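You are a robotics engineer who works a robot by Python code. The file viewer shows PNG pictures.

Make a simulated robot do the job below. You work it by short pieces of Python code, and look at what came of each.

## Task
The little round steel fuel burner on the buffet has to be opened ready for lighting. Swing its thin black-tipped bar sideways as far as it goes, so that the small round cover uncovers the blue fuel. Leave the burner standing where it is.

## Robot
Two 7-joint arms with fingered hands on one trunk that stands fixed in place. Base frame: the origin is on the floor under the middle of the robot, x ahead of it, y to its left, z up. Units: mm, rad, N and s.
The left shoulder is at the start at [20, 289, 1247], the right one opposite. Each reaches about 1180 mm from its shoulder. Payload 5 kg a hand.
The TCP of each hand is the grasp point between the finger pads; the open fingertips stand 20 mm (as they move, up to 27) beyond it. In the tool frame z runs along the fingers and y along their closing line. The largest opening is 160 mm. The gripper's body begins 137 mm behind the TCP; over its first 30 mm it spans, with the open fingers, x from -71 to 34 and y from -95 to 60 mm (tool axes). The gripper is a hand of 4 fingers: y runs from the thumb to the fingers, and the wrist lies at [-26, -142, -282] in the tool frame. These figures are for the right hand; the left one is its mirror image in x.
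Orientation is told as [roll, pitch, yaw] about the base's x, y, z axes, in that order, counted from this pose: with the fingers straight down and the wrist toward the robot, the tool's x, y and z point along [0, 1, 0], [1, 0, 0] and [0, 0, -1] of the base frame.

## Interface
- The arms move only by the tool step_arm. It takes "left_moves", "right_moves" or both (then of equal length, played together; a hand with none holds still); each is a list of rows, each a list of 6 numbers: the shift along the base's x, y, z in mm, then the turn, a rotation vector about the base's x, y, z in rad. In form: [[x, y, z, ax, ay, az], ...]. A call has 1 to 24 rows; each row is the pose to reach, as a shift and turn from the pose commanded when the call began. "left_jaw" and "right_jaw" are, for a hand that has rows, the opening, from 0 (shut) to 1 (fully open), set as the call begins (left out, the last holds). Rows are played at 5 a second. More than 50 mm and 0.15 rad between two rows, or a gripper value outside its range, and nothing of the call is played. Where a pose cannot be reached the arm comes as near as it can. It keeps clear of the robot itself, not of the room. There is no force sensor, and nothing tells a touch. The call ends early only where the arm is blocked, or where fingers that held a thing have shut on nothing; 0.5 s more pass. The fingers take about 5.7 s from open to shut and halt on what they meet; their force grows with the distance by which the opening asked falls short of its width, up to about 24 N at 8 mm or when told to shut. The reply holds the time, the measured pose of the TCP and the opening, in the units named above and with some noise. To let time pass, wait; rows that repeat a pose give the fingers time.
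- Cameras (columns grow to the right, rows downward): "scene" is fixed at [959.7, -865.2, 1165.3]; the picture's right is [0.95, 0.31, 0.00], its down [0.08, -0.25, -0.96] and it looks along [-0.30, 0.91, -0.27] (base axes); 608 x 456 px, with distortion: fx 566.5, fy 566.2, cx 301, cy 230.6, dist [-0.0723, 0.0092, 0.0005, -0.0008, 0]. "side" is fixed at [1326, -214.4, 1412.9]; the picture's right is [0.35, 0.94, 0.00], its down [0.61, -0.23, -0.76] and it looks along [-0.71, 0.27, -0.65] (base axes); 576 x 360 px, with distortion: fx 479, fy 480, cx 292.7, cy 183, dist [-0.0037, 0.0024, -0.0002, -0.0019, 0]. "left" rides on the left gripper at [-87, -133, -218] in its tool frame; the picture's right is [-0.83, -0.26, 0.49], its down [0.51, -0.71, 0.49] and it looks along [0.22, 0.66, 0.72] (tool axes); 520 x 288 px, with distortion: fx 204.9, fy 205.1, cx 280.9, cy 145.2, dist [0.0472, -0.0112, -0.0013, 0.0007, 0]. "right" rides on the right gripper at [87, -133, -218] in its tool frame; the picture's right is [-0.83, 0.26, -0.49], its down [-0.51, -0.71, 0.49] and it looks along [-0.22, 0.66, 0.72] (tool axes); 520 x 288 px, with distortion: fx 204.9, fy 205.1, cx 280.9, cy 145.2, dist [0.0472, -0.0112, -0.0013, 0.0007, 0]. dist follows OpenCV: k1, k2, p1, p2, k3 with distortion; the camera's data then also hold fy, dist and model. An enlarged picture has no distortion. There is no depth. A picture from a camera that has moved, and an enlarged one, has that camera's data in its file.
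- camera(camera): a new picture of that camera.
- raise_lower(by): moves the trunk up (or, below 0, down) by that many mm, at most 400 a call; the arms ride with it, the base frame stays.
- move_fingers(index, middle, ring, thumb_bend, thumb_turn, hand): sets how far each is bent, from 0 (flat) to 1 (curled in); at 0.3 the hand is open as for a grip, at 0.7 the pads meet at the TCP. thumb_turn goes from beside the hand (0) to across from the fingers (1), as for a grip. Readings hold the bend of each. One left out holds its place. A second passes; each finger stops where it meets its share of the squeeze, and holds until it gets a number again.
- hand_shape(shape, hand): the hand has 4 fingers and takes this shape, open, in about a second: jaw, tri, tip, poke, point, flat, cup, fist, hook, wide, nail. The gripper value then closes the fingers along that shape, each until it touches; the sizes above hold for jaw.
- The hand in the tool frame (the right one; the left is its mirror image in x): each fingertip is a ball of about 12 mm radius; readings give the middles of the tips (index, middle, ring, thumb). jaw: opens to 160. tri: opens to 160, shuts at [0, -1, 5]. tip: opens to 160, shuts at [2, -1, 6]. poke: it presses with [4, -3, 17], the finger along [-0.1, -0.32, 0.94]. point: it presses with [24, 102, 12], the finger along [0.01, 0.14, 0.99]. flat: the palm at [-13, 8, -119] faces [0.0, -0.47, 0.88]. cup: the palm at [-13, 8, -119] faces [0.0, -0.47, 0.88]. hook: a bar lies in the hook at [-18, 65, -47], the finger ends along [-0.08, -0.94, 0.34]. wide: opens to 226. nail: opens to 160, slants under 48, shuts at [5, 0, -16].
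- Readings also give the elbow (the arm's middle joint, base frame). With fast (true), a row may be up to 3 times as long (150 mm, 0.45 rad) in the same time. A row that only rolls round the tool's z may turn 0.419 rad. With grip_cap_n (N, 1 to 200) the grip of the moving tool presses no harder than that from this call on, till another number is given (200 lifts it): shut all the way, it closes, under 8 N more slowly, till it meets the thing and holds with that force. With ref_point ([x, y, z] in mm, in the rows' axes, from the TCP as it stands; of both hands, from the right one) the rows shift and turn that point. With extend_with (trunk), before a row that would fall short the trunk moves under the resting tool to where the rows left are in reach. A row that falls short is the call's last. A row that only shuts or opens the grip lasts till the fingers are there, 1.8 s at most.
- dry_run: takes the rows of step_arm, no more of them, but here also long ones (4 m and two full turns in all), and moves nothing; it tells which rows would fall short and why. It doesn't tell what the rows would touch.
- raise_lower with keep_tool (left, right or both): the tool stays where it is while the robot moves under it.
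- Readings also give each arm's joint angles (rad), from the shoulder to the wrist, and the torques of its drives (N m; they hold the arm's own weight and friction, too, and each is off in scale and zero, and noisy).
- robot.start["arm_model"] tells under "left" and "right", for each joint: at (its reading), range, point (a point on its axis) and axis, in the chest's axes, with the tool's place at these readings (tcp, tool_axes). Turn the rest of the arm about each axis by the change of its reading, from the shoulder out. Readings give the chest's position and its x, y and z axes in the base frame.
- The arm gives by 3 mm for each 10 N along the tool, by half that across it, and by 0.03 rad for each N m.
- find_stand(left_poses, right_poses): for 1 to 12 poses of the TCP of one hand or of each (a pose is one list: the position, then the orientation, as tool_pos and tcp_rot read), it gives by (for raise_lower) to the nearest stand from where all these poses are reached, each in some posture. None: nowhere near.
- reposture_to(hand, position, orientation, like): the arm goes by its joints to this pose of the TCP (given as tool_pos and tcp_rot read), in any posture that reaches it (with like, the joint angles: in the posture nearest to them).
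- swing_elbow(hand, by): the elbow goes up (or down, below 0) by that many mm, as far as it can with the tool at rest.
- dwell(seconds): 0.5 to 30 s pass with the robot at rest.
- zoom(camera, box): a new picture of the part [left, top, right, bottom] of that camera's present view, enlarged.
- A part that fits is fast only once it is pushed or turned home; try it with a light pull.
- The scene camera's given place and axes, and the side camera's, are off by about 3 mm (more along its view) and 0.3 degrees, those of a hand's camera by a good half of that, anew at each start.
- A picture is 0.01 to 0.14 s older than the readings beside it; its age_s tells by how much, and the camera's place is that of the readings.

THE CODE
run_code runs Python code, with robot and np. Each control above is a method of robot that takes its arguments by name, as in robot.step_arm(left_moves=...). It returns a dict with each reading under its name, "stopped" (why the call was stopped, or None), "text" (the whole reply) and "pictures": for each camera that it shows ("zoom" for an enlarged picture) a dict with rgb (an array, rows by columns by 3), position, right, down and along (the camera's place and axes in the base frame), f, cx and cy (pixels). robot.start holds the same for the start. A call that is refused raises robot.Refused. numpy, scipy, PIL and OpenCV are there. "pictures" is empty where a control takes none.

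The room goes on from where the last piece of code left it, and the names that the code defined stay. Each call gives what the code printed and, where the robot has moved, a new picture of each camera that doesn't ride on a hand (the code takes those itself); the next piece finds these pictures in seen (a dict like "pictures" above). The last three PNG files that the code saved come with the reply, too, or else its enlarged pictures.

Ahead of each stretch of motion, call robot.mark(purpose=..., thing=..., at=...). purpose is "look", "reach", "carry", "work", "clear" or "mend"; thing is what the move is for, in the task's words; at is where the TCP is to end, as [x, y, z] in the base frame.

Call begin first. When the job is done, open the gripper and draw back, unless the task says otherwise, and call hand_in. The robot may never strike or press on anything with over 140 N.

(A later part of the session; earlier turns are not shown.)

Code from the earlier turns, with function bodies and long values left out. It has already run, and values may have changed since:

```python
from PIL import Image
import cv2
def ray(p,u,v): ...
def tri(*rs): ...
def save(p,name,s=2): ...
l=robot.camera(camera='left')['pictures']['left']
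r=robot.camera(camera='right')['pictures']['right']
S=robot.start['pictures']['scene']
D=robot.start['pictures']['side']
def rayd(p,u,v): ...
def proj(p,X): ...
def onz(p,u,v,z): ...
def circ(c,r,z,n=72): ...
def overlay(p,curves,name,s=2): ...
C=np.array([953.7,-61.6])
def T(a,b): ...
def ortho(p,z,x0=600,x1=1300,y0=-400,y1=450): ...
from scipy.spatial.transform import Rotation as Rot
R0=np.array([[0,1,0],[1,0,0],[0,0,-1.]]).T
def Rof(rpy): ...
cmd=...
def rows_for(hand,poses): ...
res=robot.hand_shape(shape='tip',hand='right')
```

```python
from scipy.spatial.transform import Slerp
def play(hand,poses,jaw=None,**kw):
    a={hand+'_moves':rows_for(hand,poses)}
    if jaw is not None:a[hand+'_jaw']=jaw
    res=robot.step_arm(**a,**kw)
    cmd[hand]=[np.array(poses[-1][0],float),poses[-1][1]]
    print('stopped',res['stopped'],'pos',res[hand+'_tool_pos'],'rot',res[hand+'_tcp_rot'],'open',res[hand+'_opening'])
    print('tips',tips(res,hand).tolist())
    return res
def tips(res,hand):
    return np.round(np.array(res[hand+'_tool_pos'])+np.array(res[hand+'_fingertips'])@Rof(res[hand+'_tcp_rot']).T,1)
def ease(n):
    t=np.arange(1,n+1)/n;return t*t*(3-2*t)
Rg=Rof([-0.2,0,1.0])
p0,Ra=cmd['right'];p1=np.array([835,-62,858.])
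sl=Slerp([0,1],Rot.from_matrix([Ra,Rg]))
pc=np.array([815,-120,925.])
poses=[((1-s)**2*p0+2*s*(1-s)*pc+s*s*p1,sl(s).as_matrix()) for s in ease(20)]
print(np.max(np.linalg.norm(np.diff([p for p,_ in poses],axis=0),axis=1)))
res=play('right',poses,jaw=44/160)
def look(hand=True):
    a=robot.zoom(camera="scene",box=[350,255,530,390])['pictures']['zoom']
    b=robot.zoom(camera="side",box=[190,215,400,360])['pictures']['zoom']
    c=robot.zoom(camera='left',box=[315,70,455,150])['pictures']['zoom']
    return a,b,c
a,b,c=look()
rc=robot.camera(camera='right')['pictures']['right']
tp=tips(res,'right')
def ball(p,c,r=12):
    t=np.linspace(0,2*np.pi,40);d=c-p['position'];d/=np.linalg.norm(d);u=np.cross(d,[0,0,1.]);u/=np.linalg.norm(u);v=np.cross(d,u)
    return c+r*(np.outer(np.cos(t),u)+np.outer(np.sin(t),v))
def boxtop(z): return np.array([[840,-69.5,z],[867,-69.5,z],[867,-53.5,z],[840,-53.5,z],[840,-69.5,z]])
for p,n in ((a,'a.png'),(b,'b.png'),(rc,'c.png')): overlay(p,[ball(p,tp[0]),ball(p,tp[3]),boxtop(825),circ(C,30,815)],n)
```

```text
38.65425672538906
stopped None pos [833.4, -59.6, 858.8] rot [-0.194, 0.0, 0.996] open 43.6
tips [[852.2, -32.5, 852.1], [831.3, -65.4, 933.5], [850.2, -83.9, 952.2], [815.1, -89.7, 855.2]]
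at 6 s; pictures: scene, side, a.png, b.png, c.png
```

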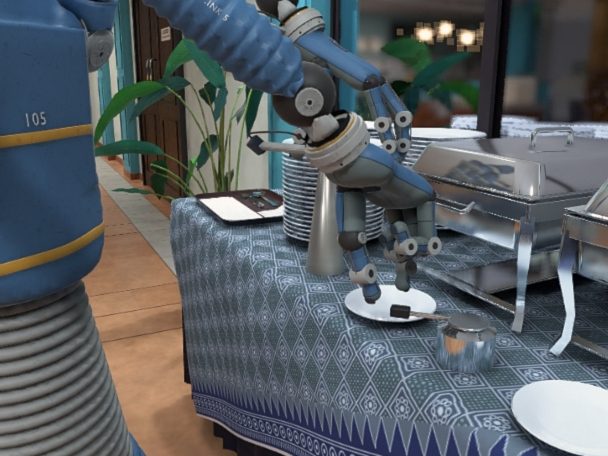

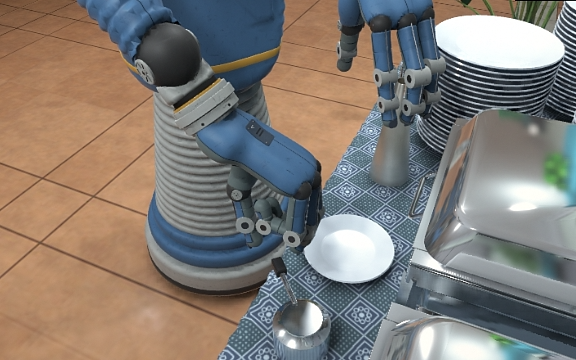

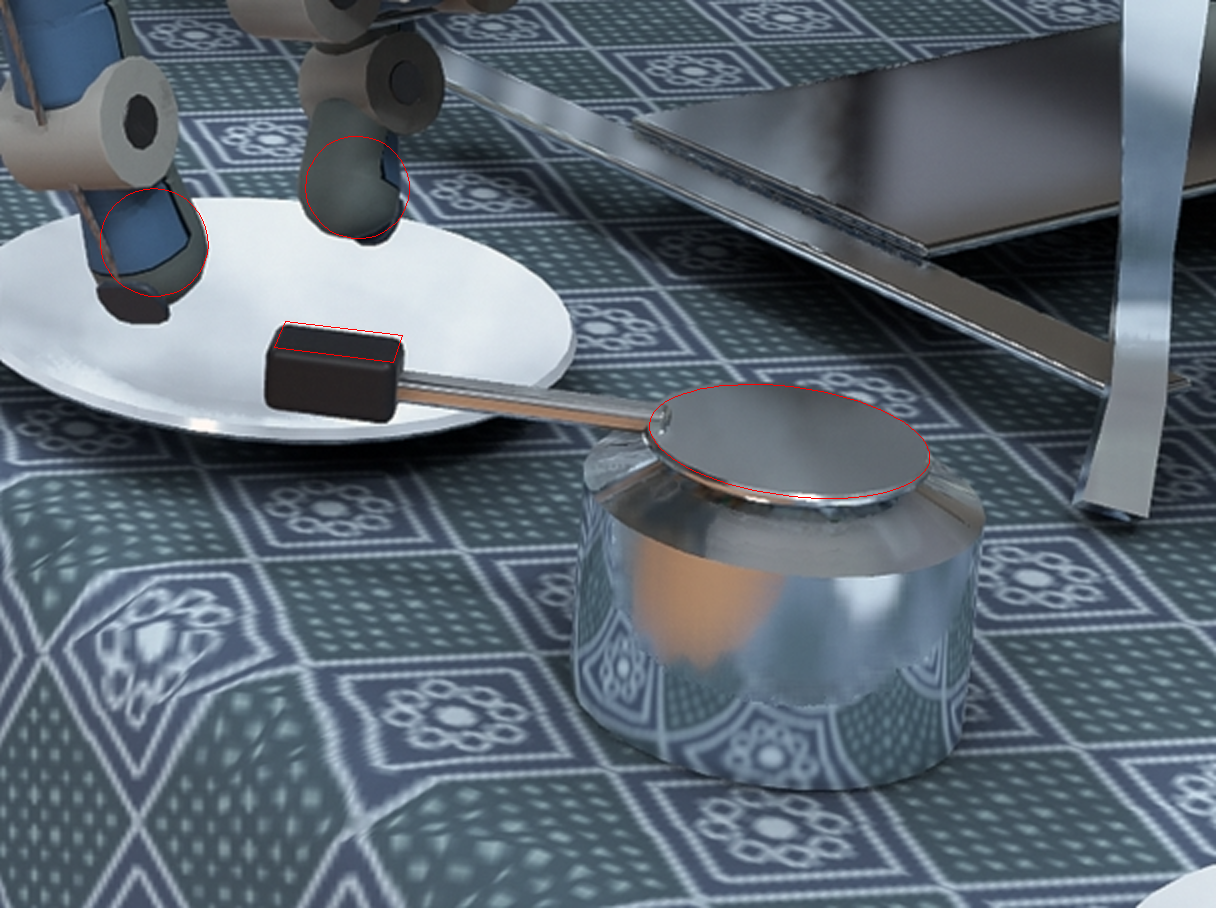

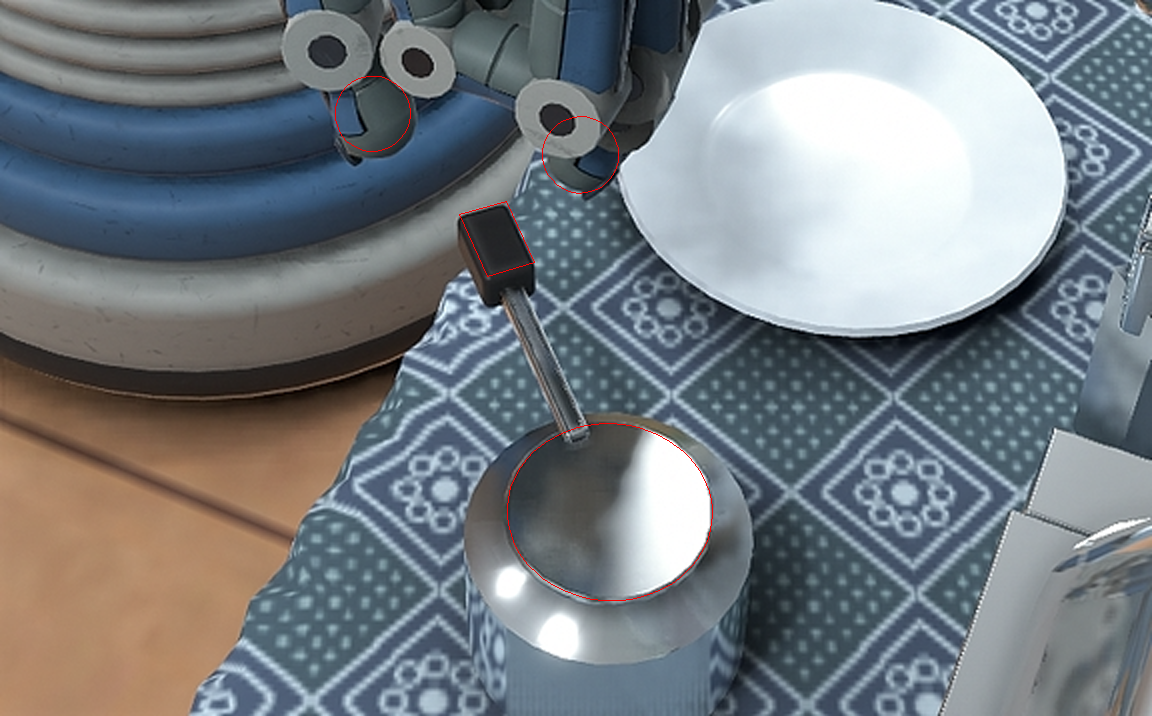

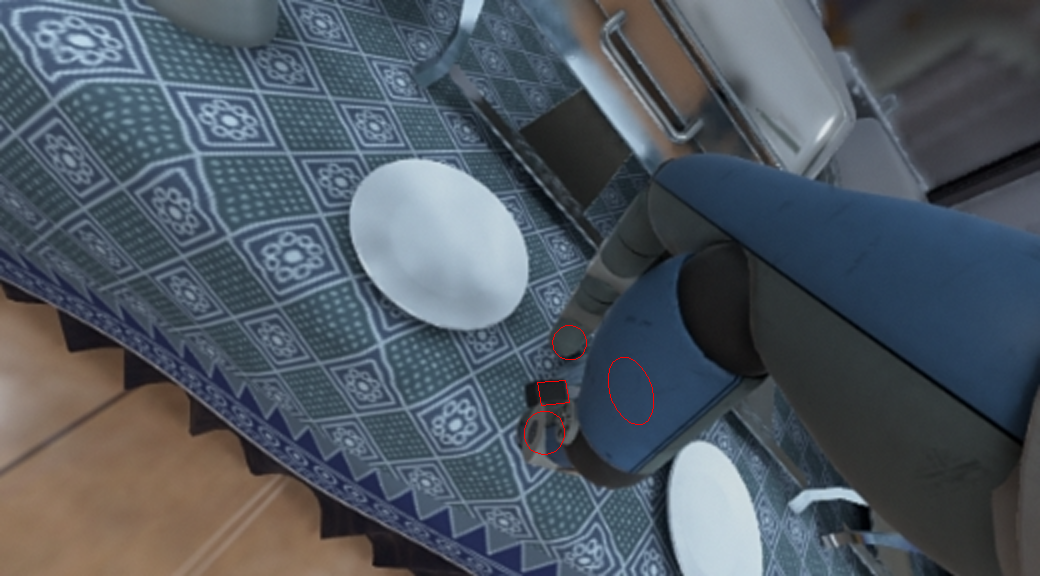

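```python
p0=cmd['right'][0].copy();p1=p0+[3,-4,-35]
res=play('right',[(p0+(p1-p0)*s,Rg) for s in ease(4)])
p0=p1;p1=p0+[1,-18,0]
robot.mark(purpose="work",thing="black-tipped bar of the fuel burner",at=p1.tolist())
res=play('right',[(p0+(p1-p0)*s,Rg) for s in np.arange(1,6)/5])
a,b,c=look();tp=tips(res,'right')
for p,n in ((a,'a.png'),(b,'b.png'),(c,'c.png')): overlay(p,[ball(p,tp[0]),boxtop(825),circ(C,30,815),circ(C,43,803)],n)
```

```text
stopped None pos [835.8, -64.6, 824.4] rot [-0.193, 0.0, 0.996] open 43.6
tips [[854.6, -37.5, 817.7], [833.7, -70.4, 899.1], [852.7, -89.0, 917.8], [817.5, -94.7, 820.8]]
stopped None pos [836.7, -83.3, 824.5] rot [-0.194, -0.002, 0.996] open 43.6
tips [[855.5, -56.1, 817.8], [834.5, -89.2, 899.1], [853.4, -107.8, 917.9], [818.4, -113.4, 820.9]]
at 9 s; pictures: scene, side, a.png, b.png, c.png
```

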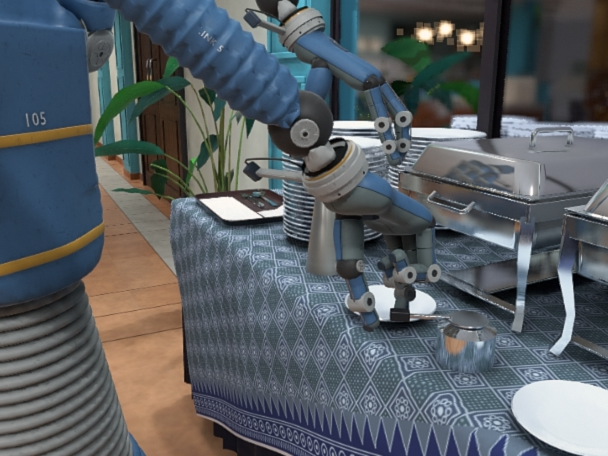

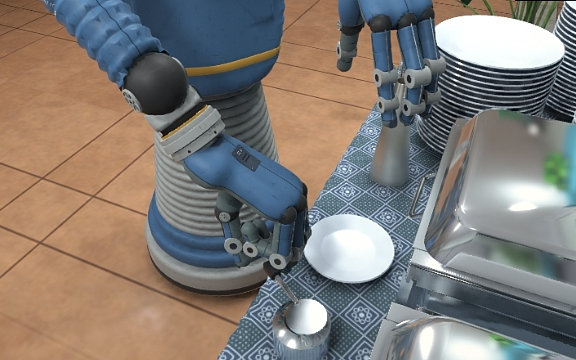

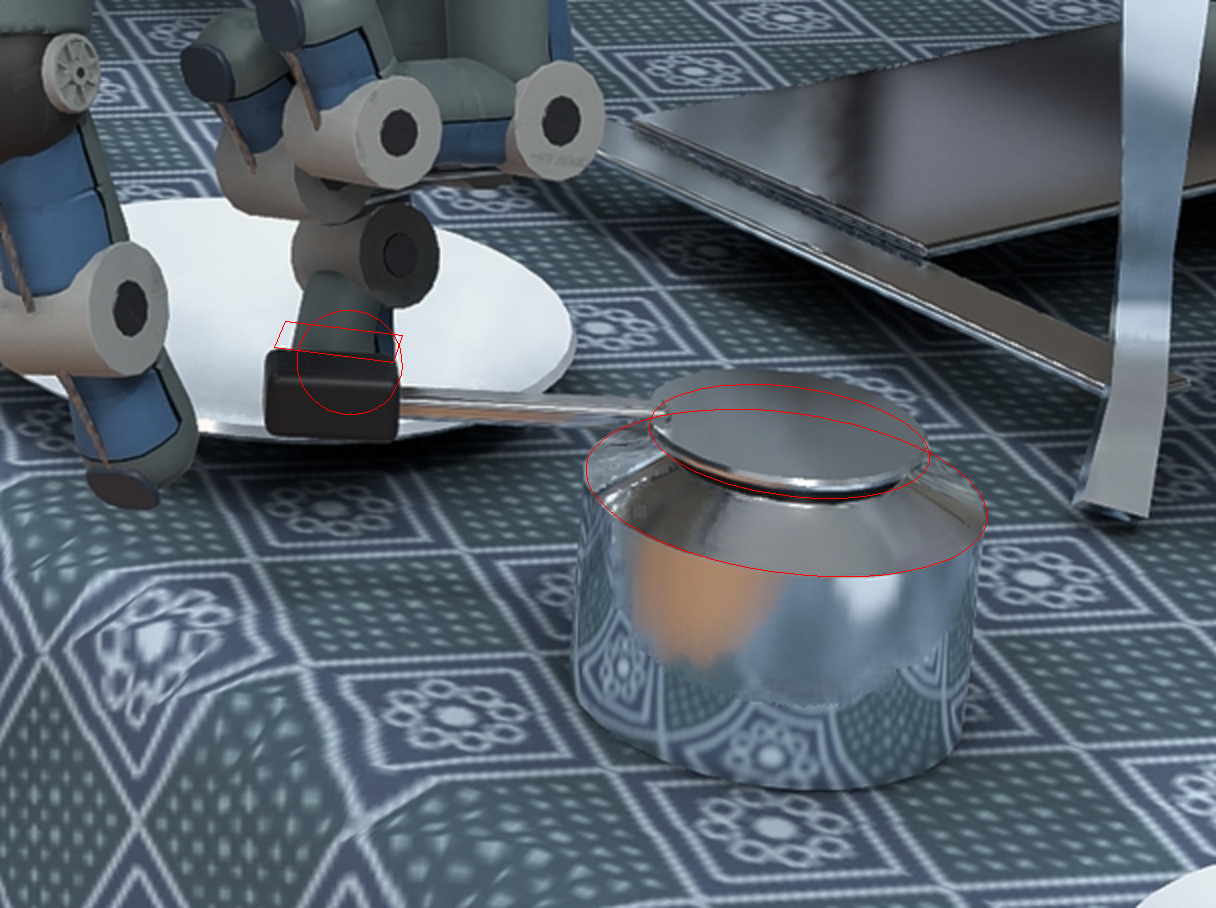

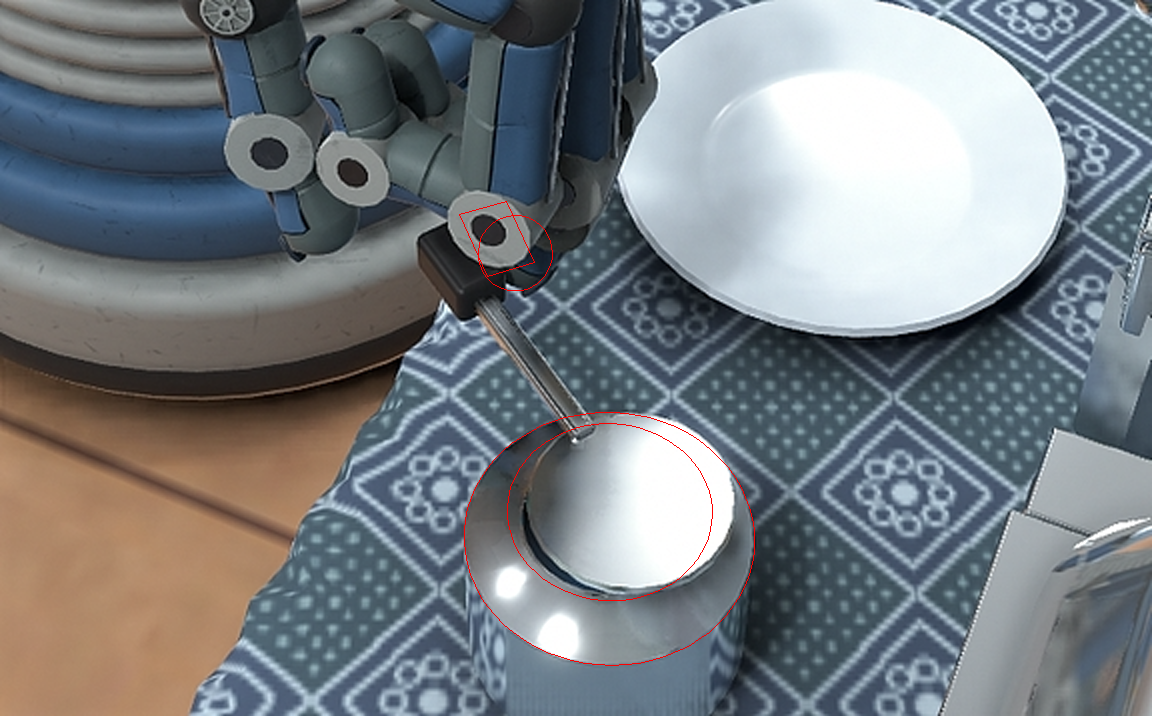

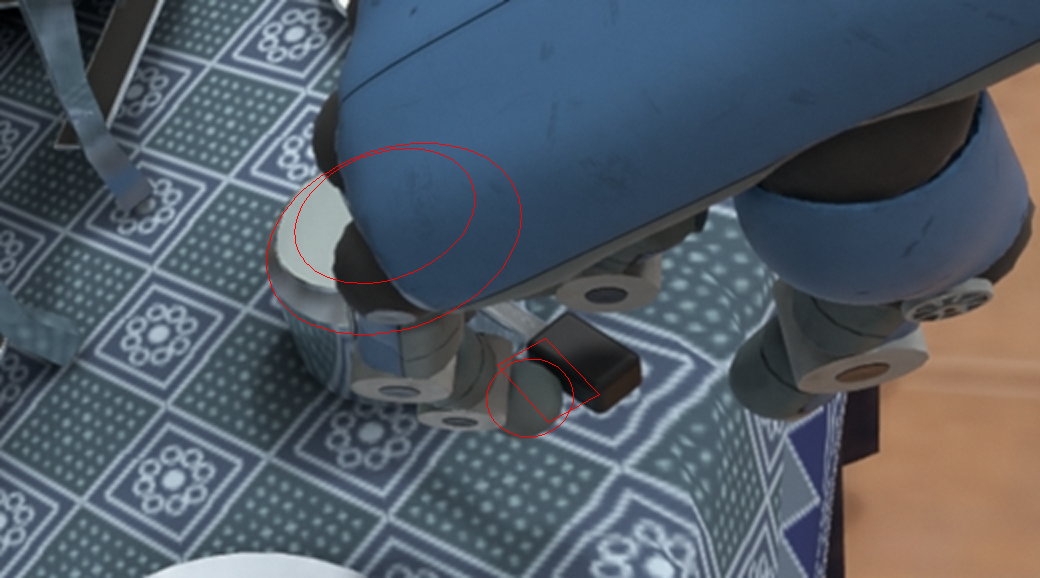

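```python
P=np.array([921.5,-61.6])
off=cmd['right'][0]-tips(res,'right')[0]   # commanded TCP minus measured index tip
def idx(th,r=67):
    t=np.radians(th);u=np.array([-np.cos(t),-np.sin(t)]);tt=np.array([np.sin(t),-np.cos(t)])
    return np.r_[P+r*u-20*tt,817.8]
ths=np.linspace(12.6,70,13)[1:];rs=np.minimum(63+np.arange(1,13),67)
poses=[(idx(t,r_)+off,Rg) for t,r_ in zip(ths,rs)]
robot.mark(purpose="work",thing="black-tipped bar of the fuel burner",at=poses[-1][0].tolist())
res=play('right',poses)
def lid(th):
    t=np.radians(th);M=np.array([[np.cos(t),-np.sin(t)],[np.sin(t),np.cos(t)]])
    out=[]
    for cu in (boxtop(825),circ(C,30,815)):
        cu=cu.copy();cu[:,:2]=(cu[:,:2]-P)@M.T+P;out.append(cu)
    return out
def look2(th):
    a=robot.zoom(camera="scene",box=[395,280,530,381])['pictures']['zoom']
    b=robot.zoom(camera="side",box=[215,265,367,360])['pictures']['zoom']
    tp=tips(res,'right')
    for p,n in ((a,'a.png'),(b,'b.png')): overlay(p,[ball(p,tp[0]),circ(C,43,803)]+lid(th),n)
    return a,b
hist=[look2(70)]
```

```text
stopped None pos [861.2, -145.3, 825.9] rot [-0.193, -0.003, 0.997] open 43.5
tips [[879.5, -117.0, 820.2], [859.0, -151.3, 900.5], [877.9, -169.9, 919.3], [842.9, -175.4, 822.2]]
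at 12 s; pictures: scene, side, a.png, b.png
```

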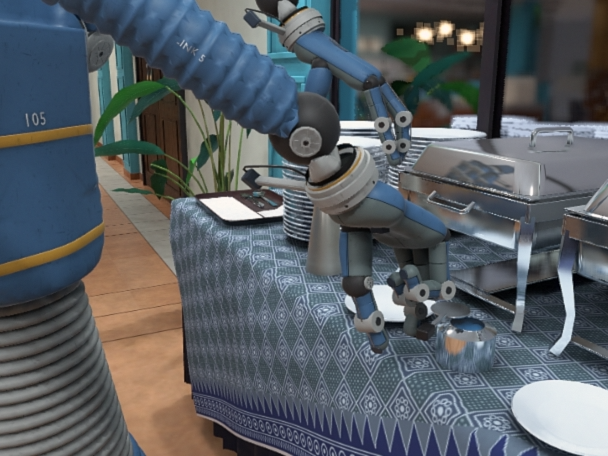

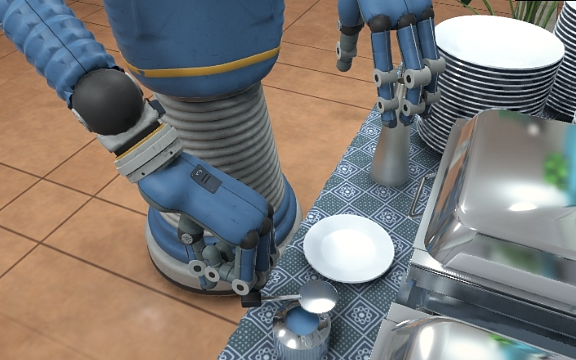

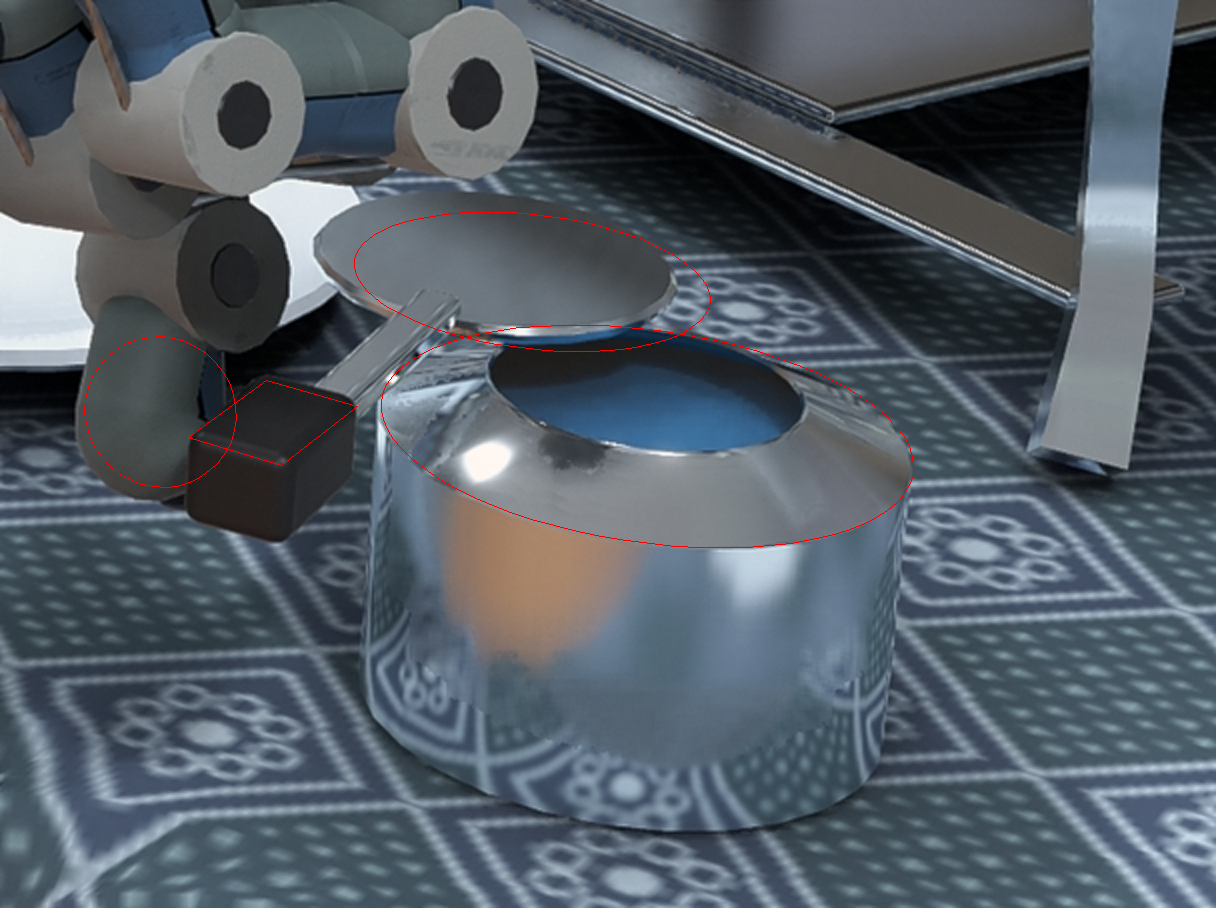

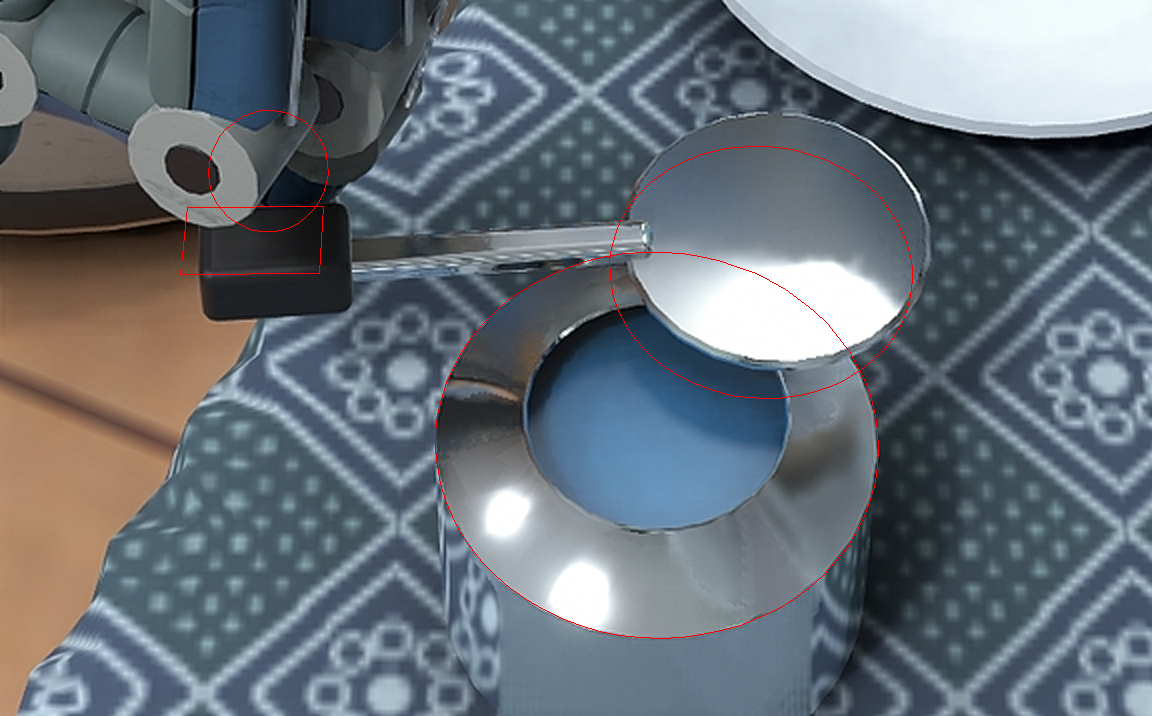

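```python
a,b=hist[-1]
def fit(b,cov,tipc):
    cc=onz(b,(cov[0]+.5)/2-.5,(cov[1]+.5)/2-.5,815)[:2];tc=onz(b,(tipc[0]+.5)/2-.5,(tipc[1]+.5)/2-.5,824.5)[:2]
    d=cc-tc;t=np.arctan2(d[1],d[0]);M=np.array([[np.cos(t),-np.sin(t)],[np.sin(t),np.cos(t)]])
    piv=np.linalg.solve(np.eye(2)-M,cc-M@C)
    print('cover',cc,'tip',tc,'len',np.linalg.norm(d),'angle',np.degrees(t),'pivot',piv,'sep',np.linalg.norm(cc-C))
fit(b,(778,236),(276,238))
print(tri(rayd(a,495/2,260/2),rayd(b,778/2,236/2)))
```

```text
cover [926.7 -25.1] tip [ 899.  -120.9] len 99.67319320012861 angle 73.87739492157495 pivot [915.9 -61.3] sep 45.37945770120982
(array([926.4, -24.9, 814.8]), [0.3, 0.3])
at 12 s; pictures: none, as the robot has not moved
```

```python
P=np.array([915.8,-61.5])
off[2]-=1.5
poses=[(idx(t,63)+off,Rg) for t in np.linspace(74,94,6)[1:]]
robot.mark(purpose="work",thing="black-tipped bar of the fuel burner",at=poses[-1][0].tolist())
res=play('right',poses)
hist.append(look2(93.5))
```

```text
stopped None pos [881.7, -153.6, 823.6] rot [-0.192, -0.002, 0.999] open 44.9
tips [[899.7, -125.2, 817.5], [879.6, -159.6, 898.2], [898.6, -178.1, 916.9], [863.5, -183.7, 820.0]]
at 13 s; pictures: scene, side, a.png, b.png
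```

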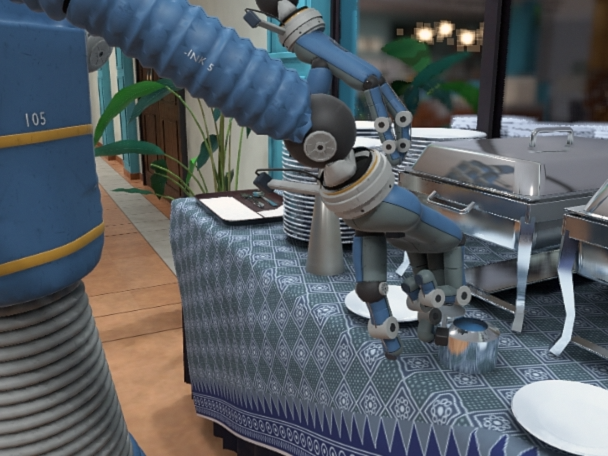

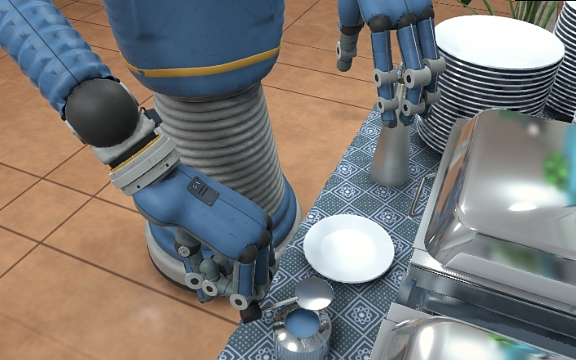

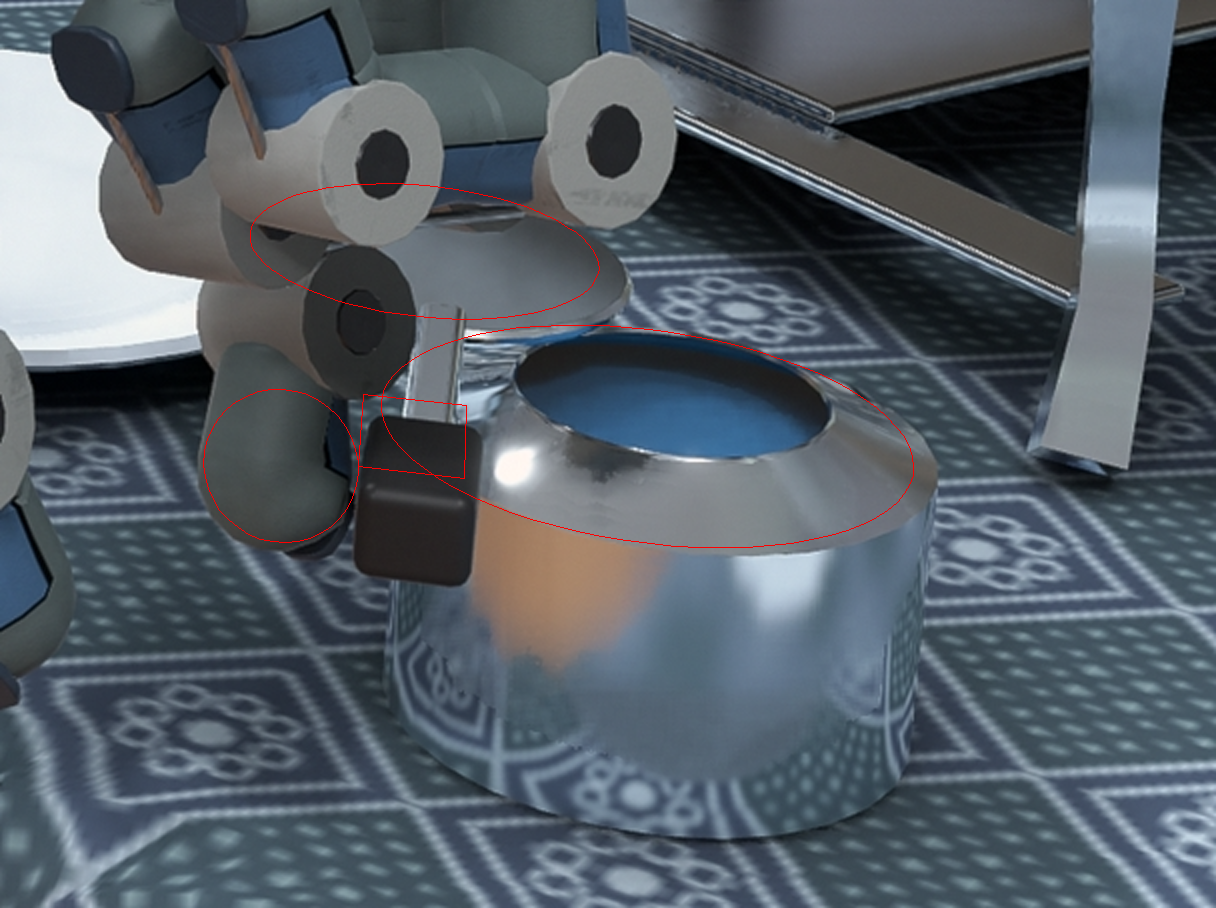

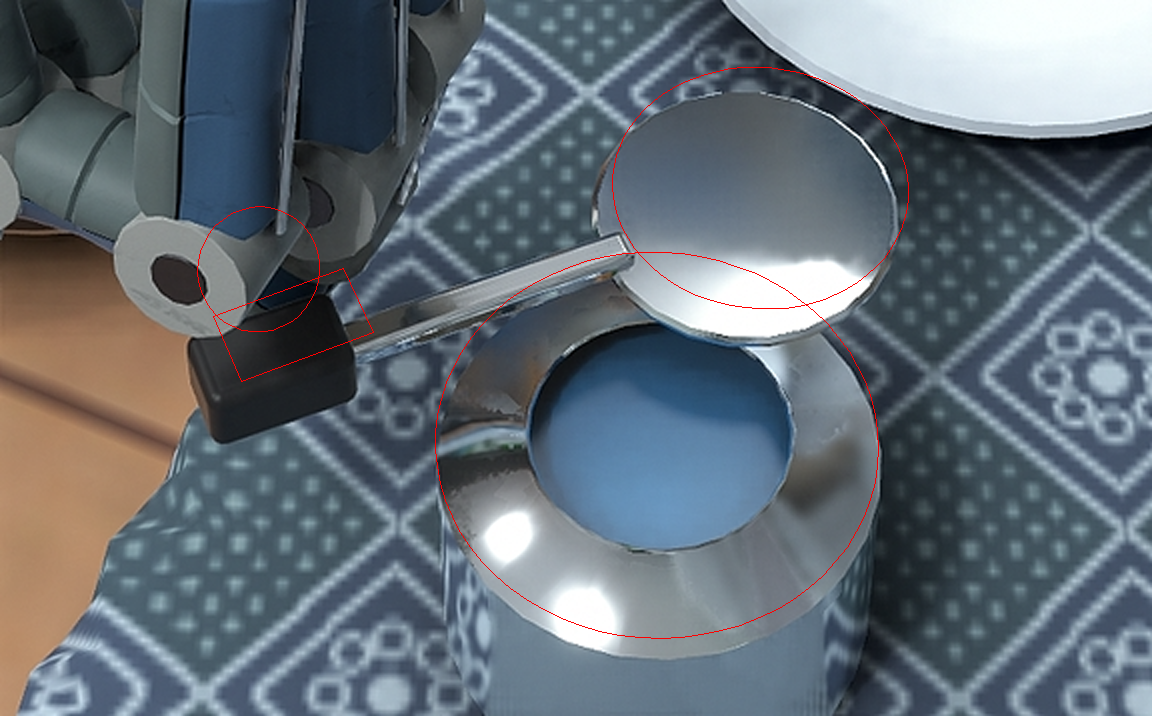

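```python
a,b=hist[-1]
h=lambda u:(u+.5)/2-.5
def state(b,cov,tipc,opn):
    cc=onz(b,h(cov[0]),h(cov[1]),815)[:2];tc=onz(b,h(tipc[0]),h(tipc[1]),824.5)[:2]
    bc=C+onz(b,h(opn[0]),h(opn[1]),812)[:2]-onz(b,h(657),h(418),812)[:2]
    d=cc-tc;t=np.degrees(np.arctan2(d[1],d[0]));sep=np.linalg.norm(cc-bc);rel=np.degrees(2*np.arcsin(sep/2/37.8))
    print('cover',cc,'tip',tc,'body',bc,'bar angle',round(t,1),'sep',round(sep,1),'hinge',round(rel,1),'body turn',round(t-rel,1))
state(b,(745,215),(272,343),(661,437))
print(tri(rayd(a,h(673),h(397)),rayd(b,h(661),h(437))),tri(rayd(a,h(646),h(389)),rayd(b,h(657),h(418))))
print(res['right_joint torques'],res['right_bend'])
```

```text
cover [919.6 -29.4] tip [ 922.1 -128.6] body [957.9 -62.4] bar angle 91.4 sep 50.5 hinge 83.9 body turn 7.5
(array([958.2, -62.5, 810. ]), [0.3, 0.3]) (array([953.9, -61.7, 810.3]), [0.5, 0.5])
[57.38, -2.3, 12.09, -6.94, 1.11, 3.25, -0.07] [0.59, 0.93, 0.95, 0.59, 1.0]
at 13 s; pictures: none, as the robot has not moved
```

```python
p0=cmd['right'][0].copy();p1=p0+[3,-0.5,0]
robot.mark(purpose="work",thing="black-tipped bar of the fuel burner",at=p1.tolist())
res=play('right',[(p0+(p1-p0)*s,Rg) for s in (0.5,1)])
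hist.append(look2(93.5))
def fitcircle(p,c0,r0,z,w=2.0):
    g=cv2.GaussianBlur(p['rgb'].astype(np.float32),(0,0),0.7);c=np.array(c0,float)
    from scipy.ndimage import map_coordinates as mc
    from scipy.optimize import minimize
    def samp(c,r):
        q=proj(p,circ(c,r,z,180));return np.stack([mc(g[...,k],[q[:,1],q[:,0]],order=1) for k in range(3)],1)
    f=lambda x:-np.mean(np.sqrt(np.linalg.norm(samp(x,r0-.4)-samp(x,r0+.4),axis=1)))
    best=min(((f(c+[dx,dy]),dx,dy) for dx in np.arange(-4,4.1,.5) for dy in np.arange(-4,4.1,.5)))
    return minimize(f,c+best[1:],method='Nelder-Mead',options=dict(initial_simplex=c+best[1:]+np.array([[0,0],[.3,0],[0,.3]]))).x
for (a,b),cg,bg in zip(hist,[(926.7,-25),(919.6,-29.4),(919.6,-30.5)],[(953.7,-61.6),(958,-62.4),(959,-62.5)]):
    cc=fitcircle(b,cg,30,815);bc=fitcircle(b,bg,26.3,810.2);sep=np.linalg.norm(cc-bc)
    print(cc,bc,round(sep,2),round(np.degrees(2*np.arcsin(sep/75.6)),1))
```

```text
stopped None pos [887.0, -152.1, 823.7] rot [-0.194, -0.001, 0.997] open 45.8
tips [[905.1, -123.8, 817.6], [885.9, -158.6, 898.4], [903.7, -176.5, 917.1], [868.6, -182.7, 819.9]]
[925.6 -24.7] [952.1 -61. ] 44.89 72.9
[918.5 -28.5] [959.1 -62.6] 52.97 89.0
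[918.8 -31.1] [961.2 -62.8] 53.01 89.0
at 15 s; pictures: scene, side, a.png, b.png
```

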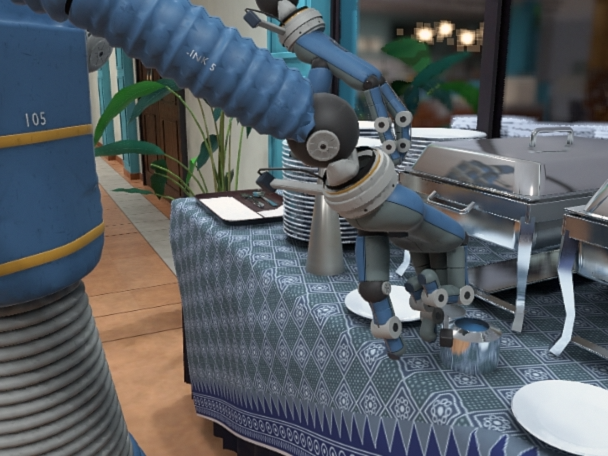

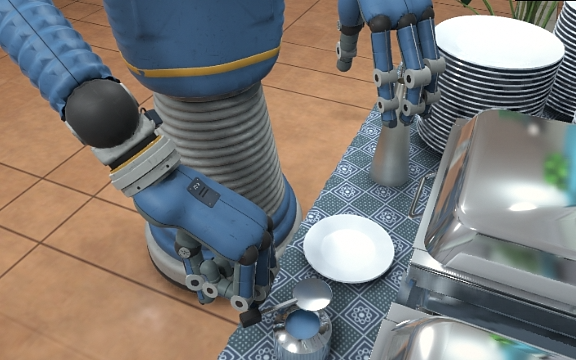

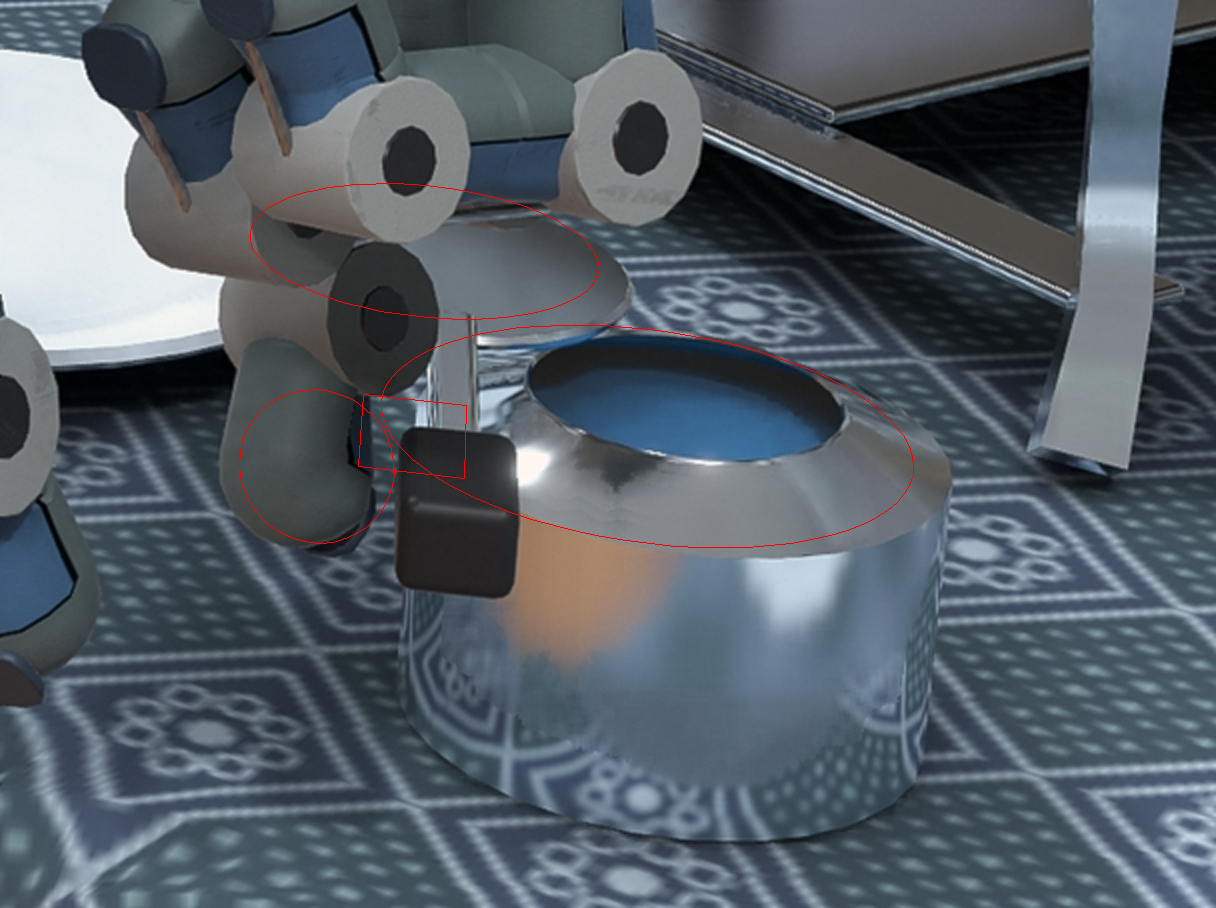

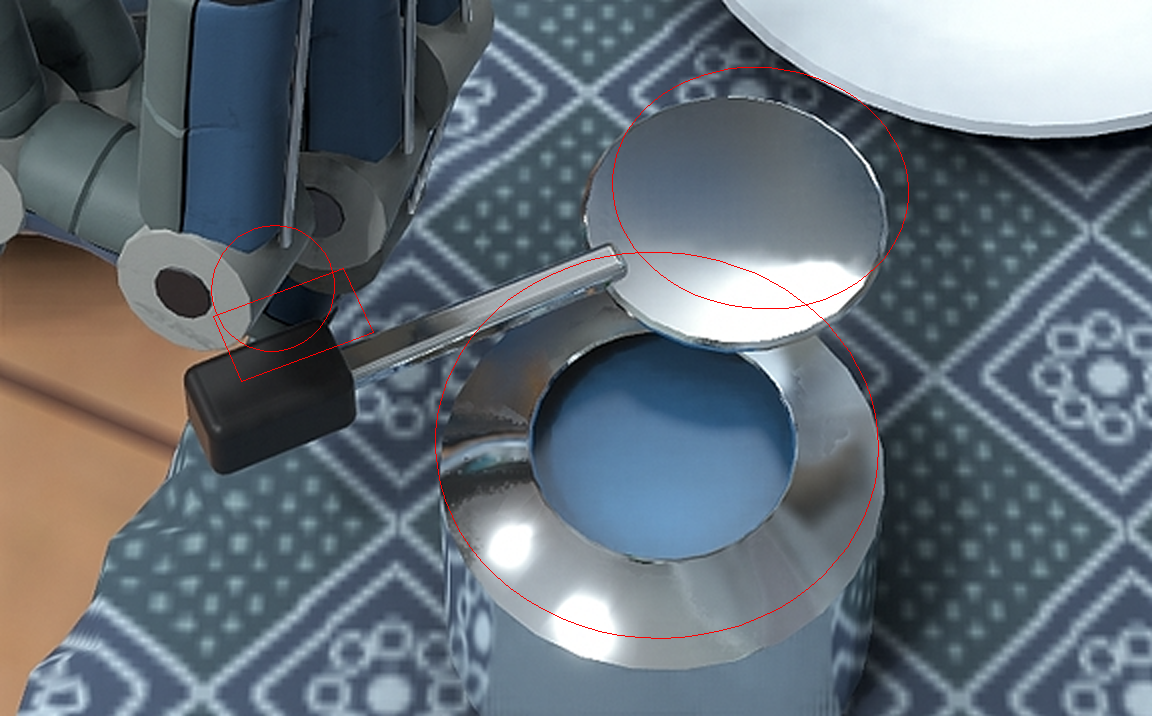

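```python
p0=cmd['right'][0].copy();p3=np.array([770,-260,950.])
robot.mark(purpose="clear",thing="black-tipped bar of the fuel burner",at=p3.tolist())
c1=p0+[-45,-10,5];c2=p0+[-70,-40,110]
n=12;t=np.arange(1,n+1)/n;ss=0.45*t+0.55*ease(n)
poses=[((1-s)**3*p0+3*s*(1-s)**2*c1+3*s*s*(1-s)*c2+s**3*p3,Rg) for s in ss]
res=play('right',poses,jaw=1.0)
hist.append(look2(93.5))
a,b=hist[-1]
cc=fitcircle(b,(919.6,-30.5),30,815);bc=fitcircle(b,(959,-62.5),26.3,810.2);print(cc,bc,np.linalg.norm(cc-bc))
c=robot.zoom(camera='left',box=[325,76,421,134])['pictures']['zoom'];save(a,'a.png');save(b,'b.png');save(c,'c.png')
```

```text
stopped None pos [768.7, -261.7, 951.0] rot [-0.196, -0.005, 0.996] open 143.4
tips [[818.9, -185.8, 947.0], [766.4, -266.9, 1025.7], [785.1, -286.3, 1044.4], [718.5, -340.0, 947.4]]
[918.9 -31. ] [961.3 -62.9] 53.006473815400206
at 19 s; pictures: scene, side, a.png, b.png, c.png
```

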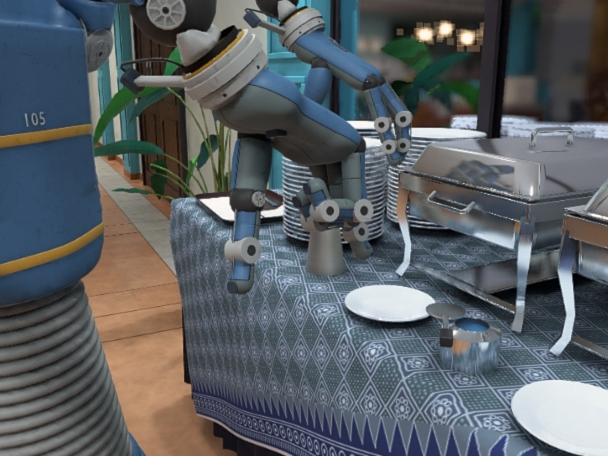

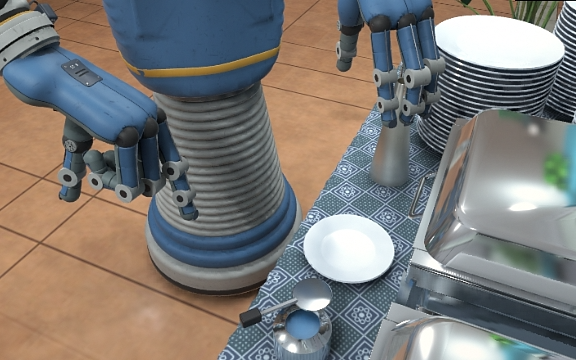

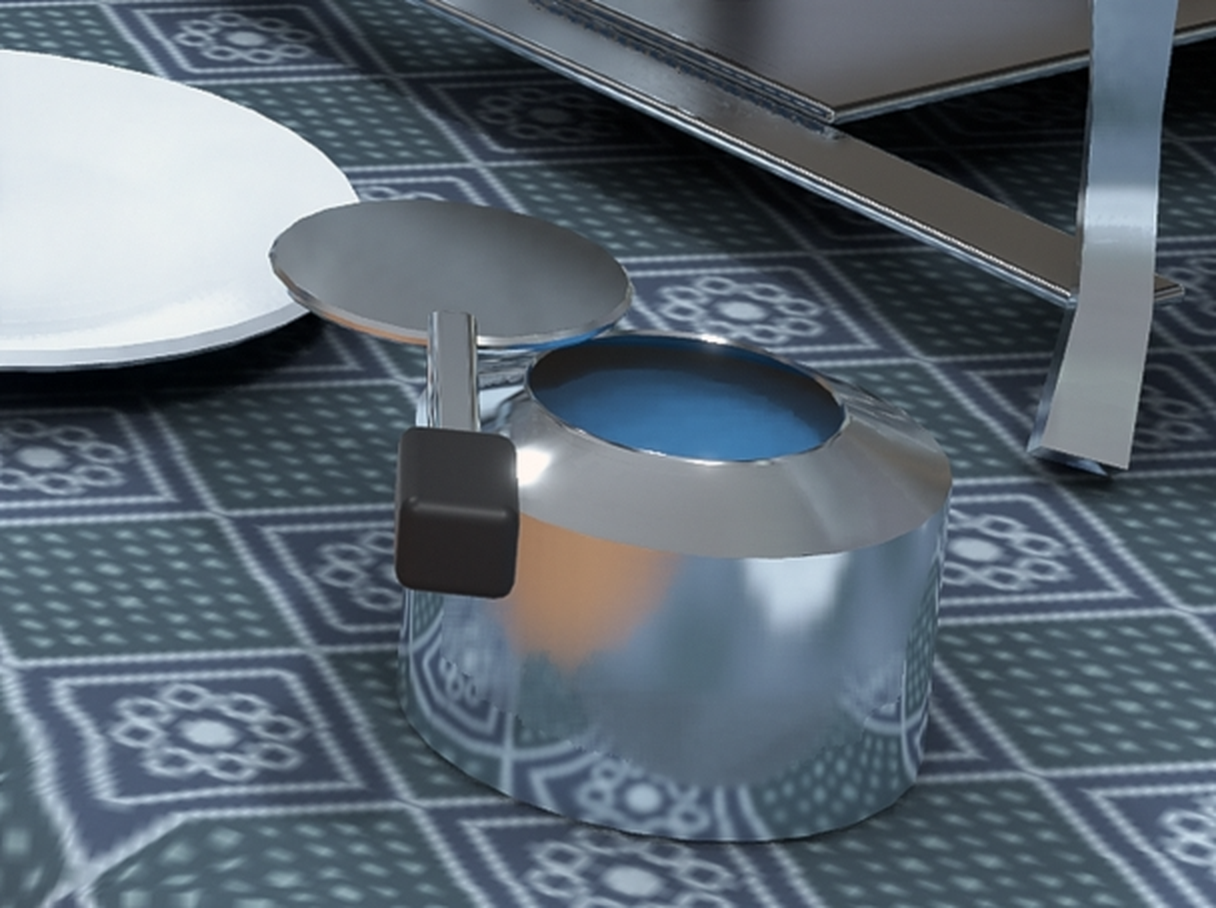

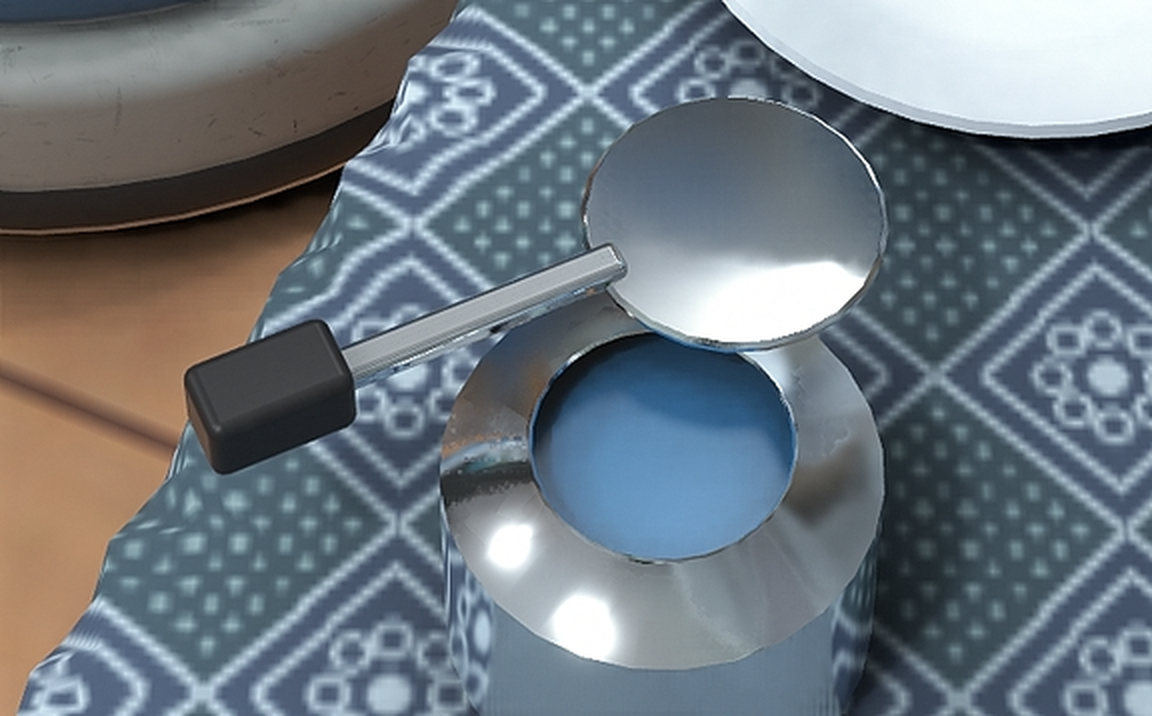

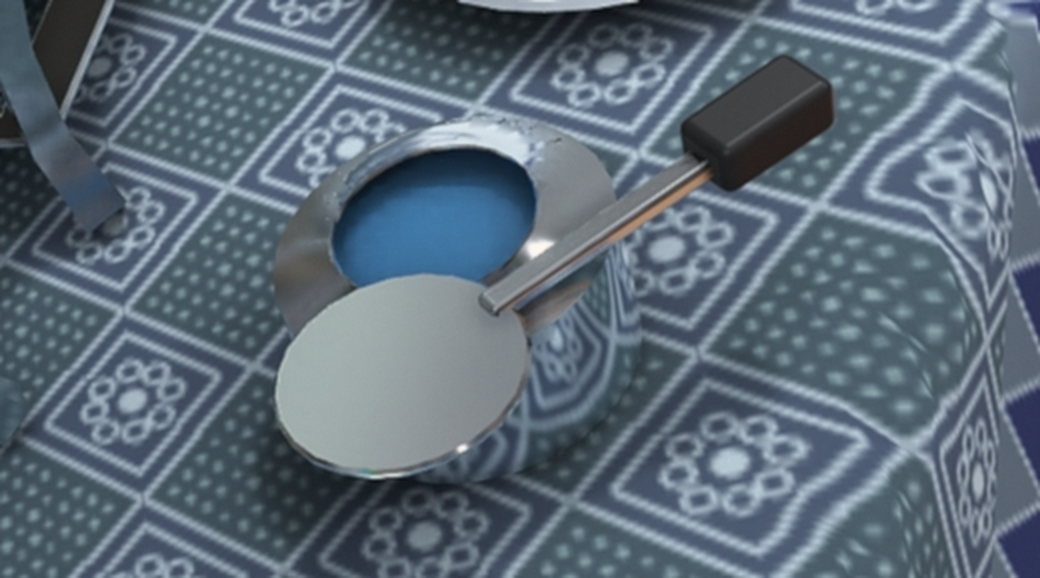

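Request:
hand_in()

```text
Handed in.
```

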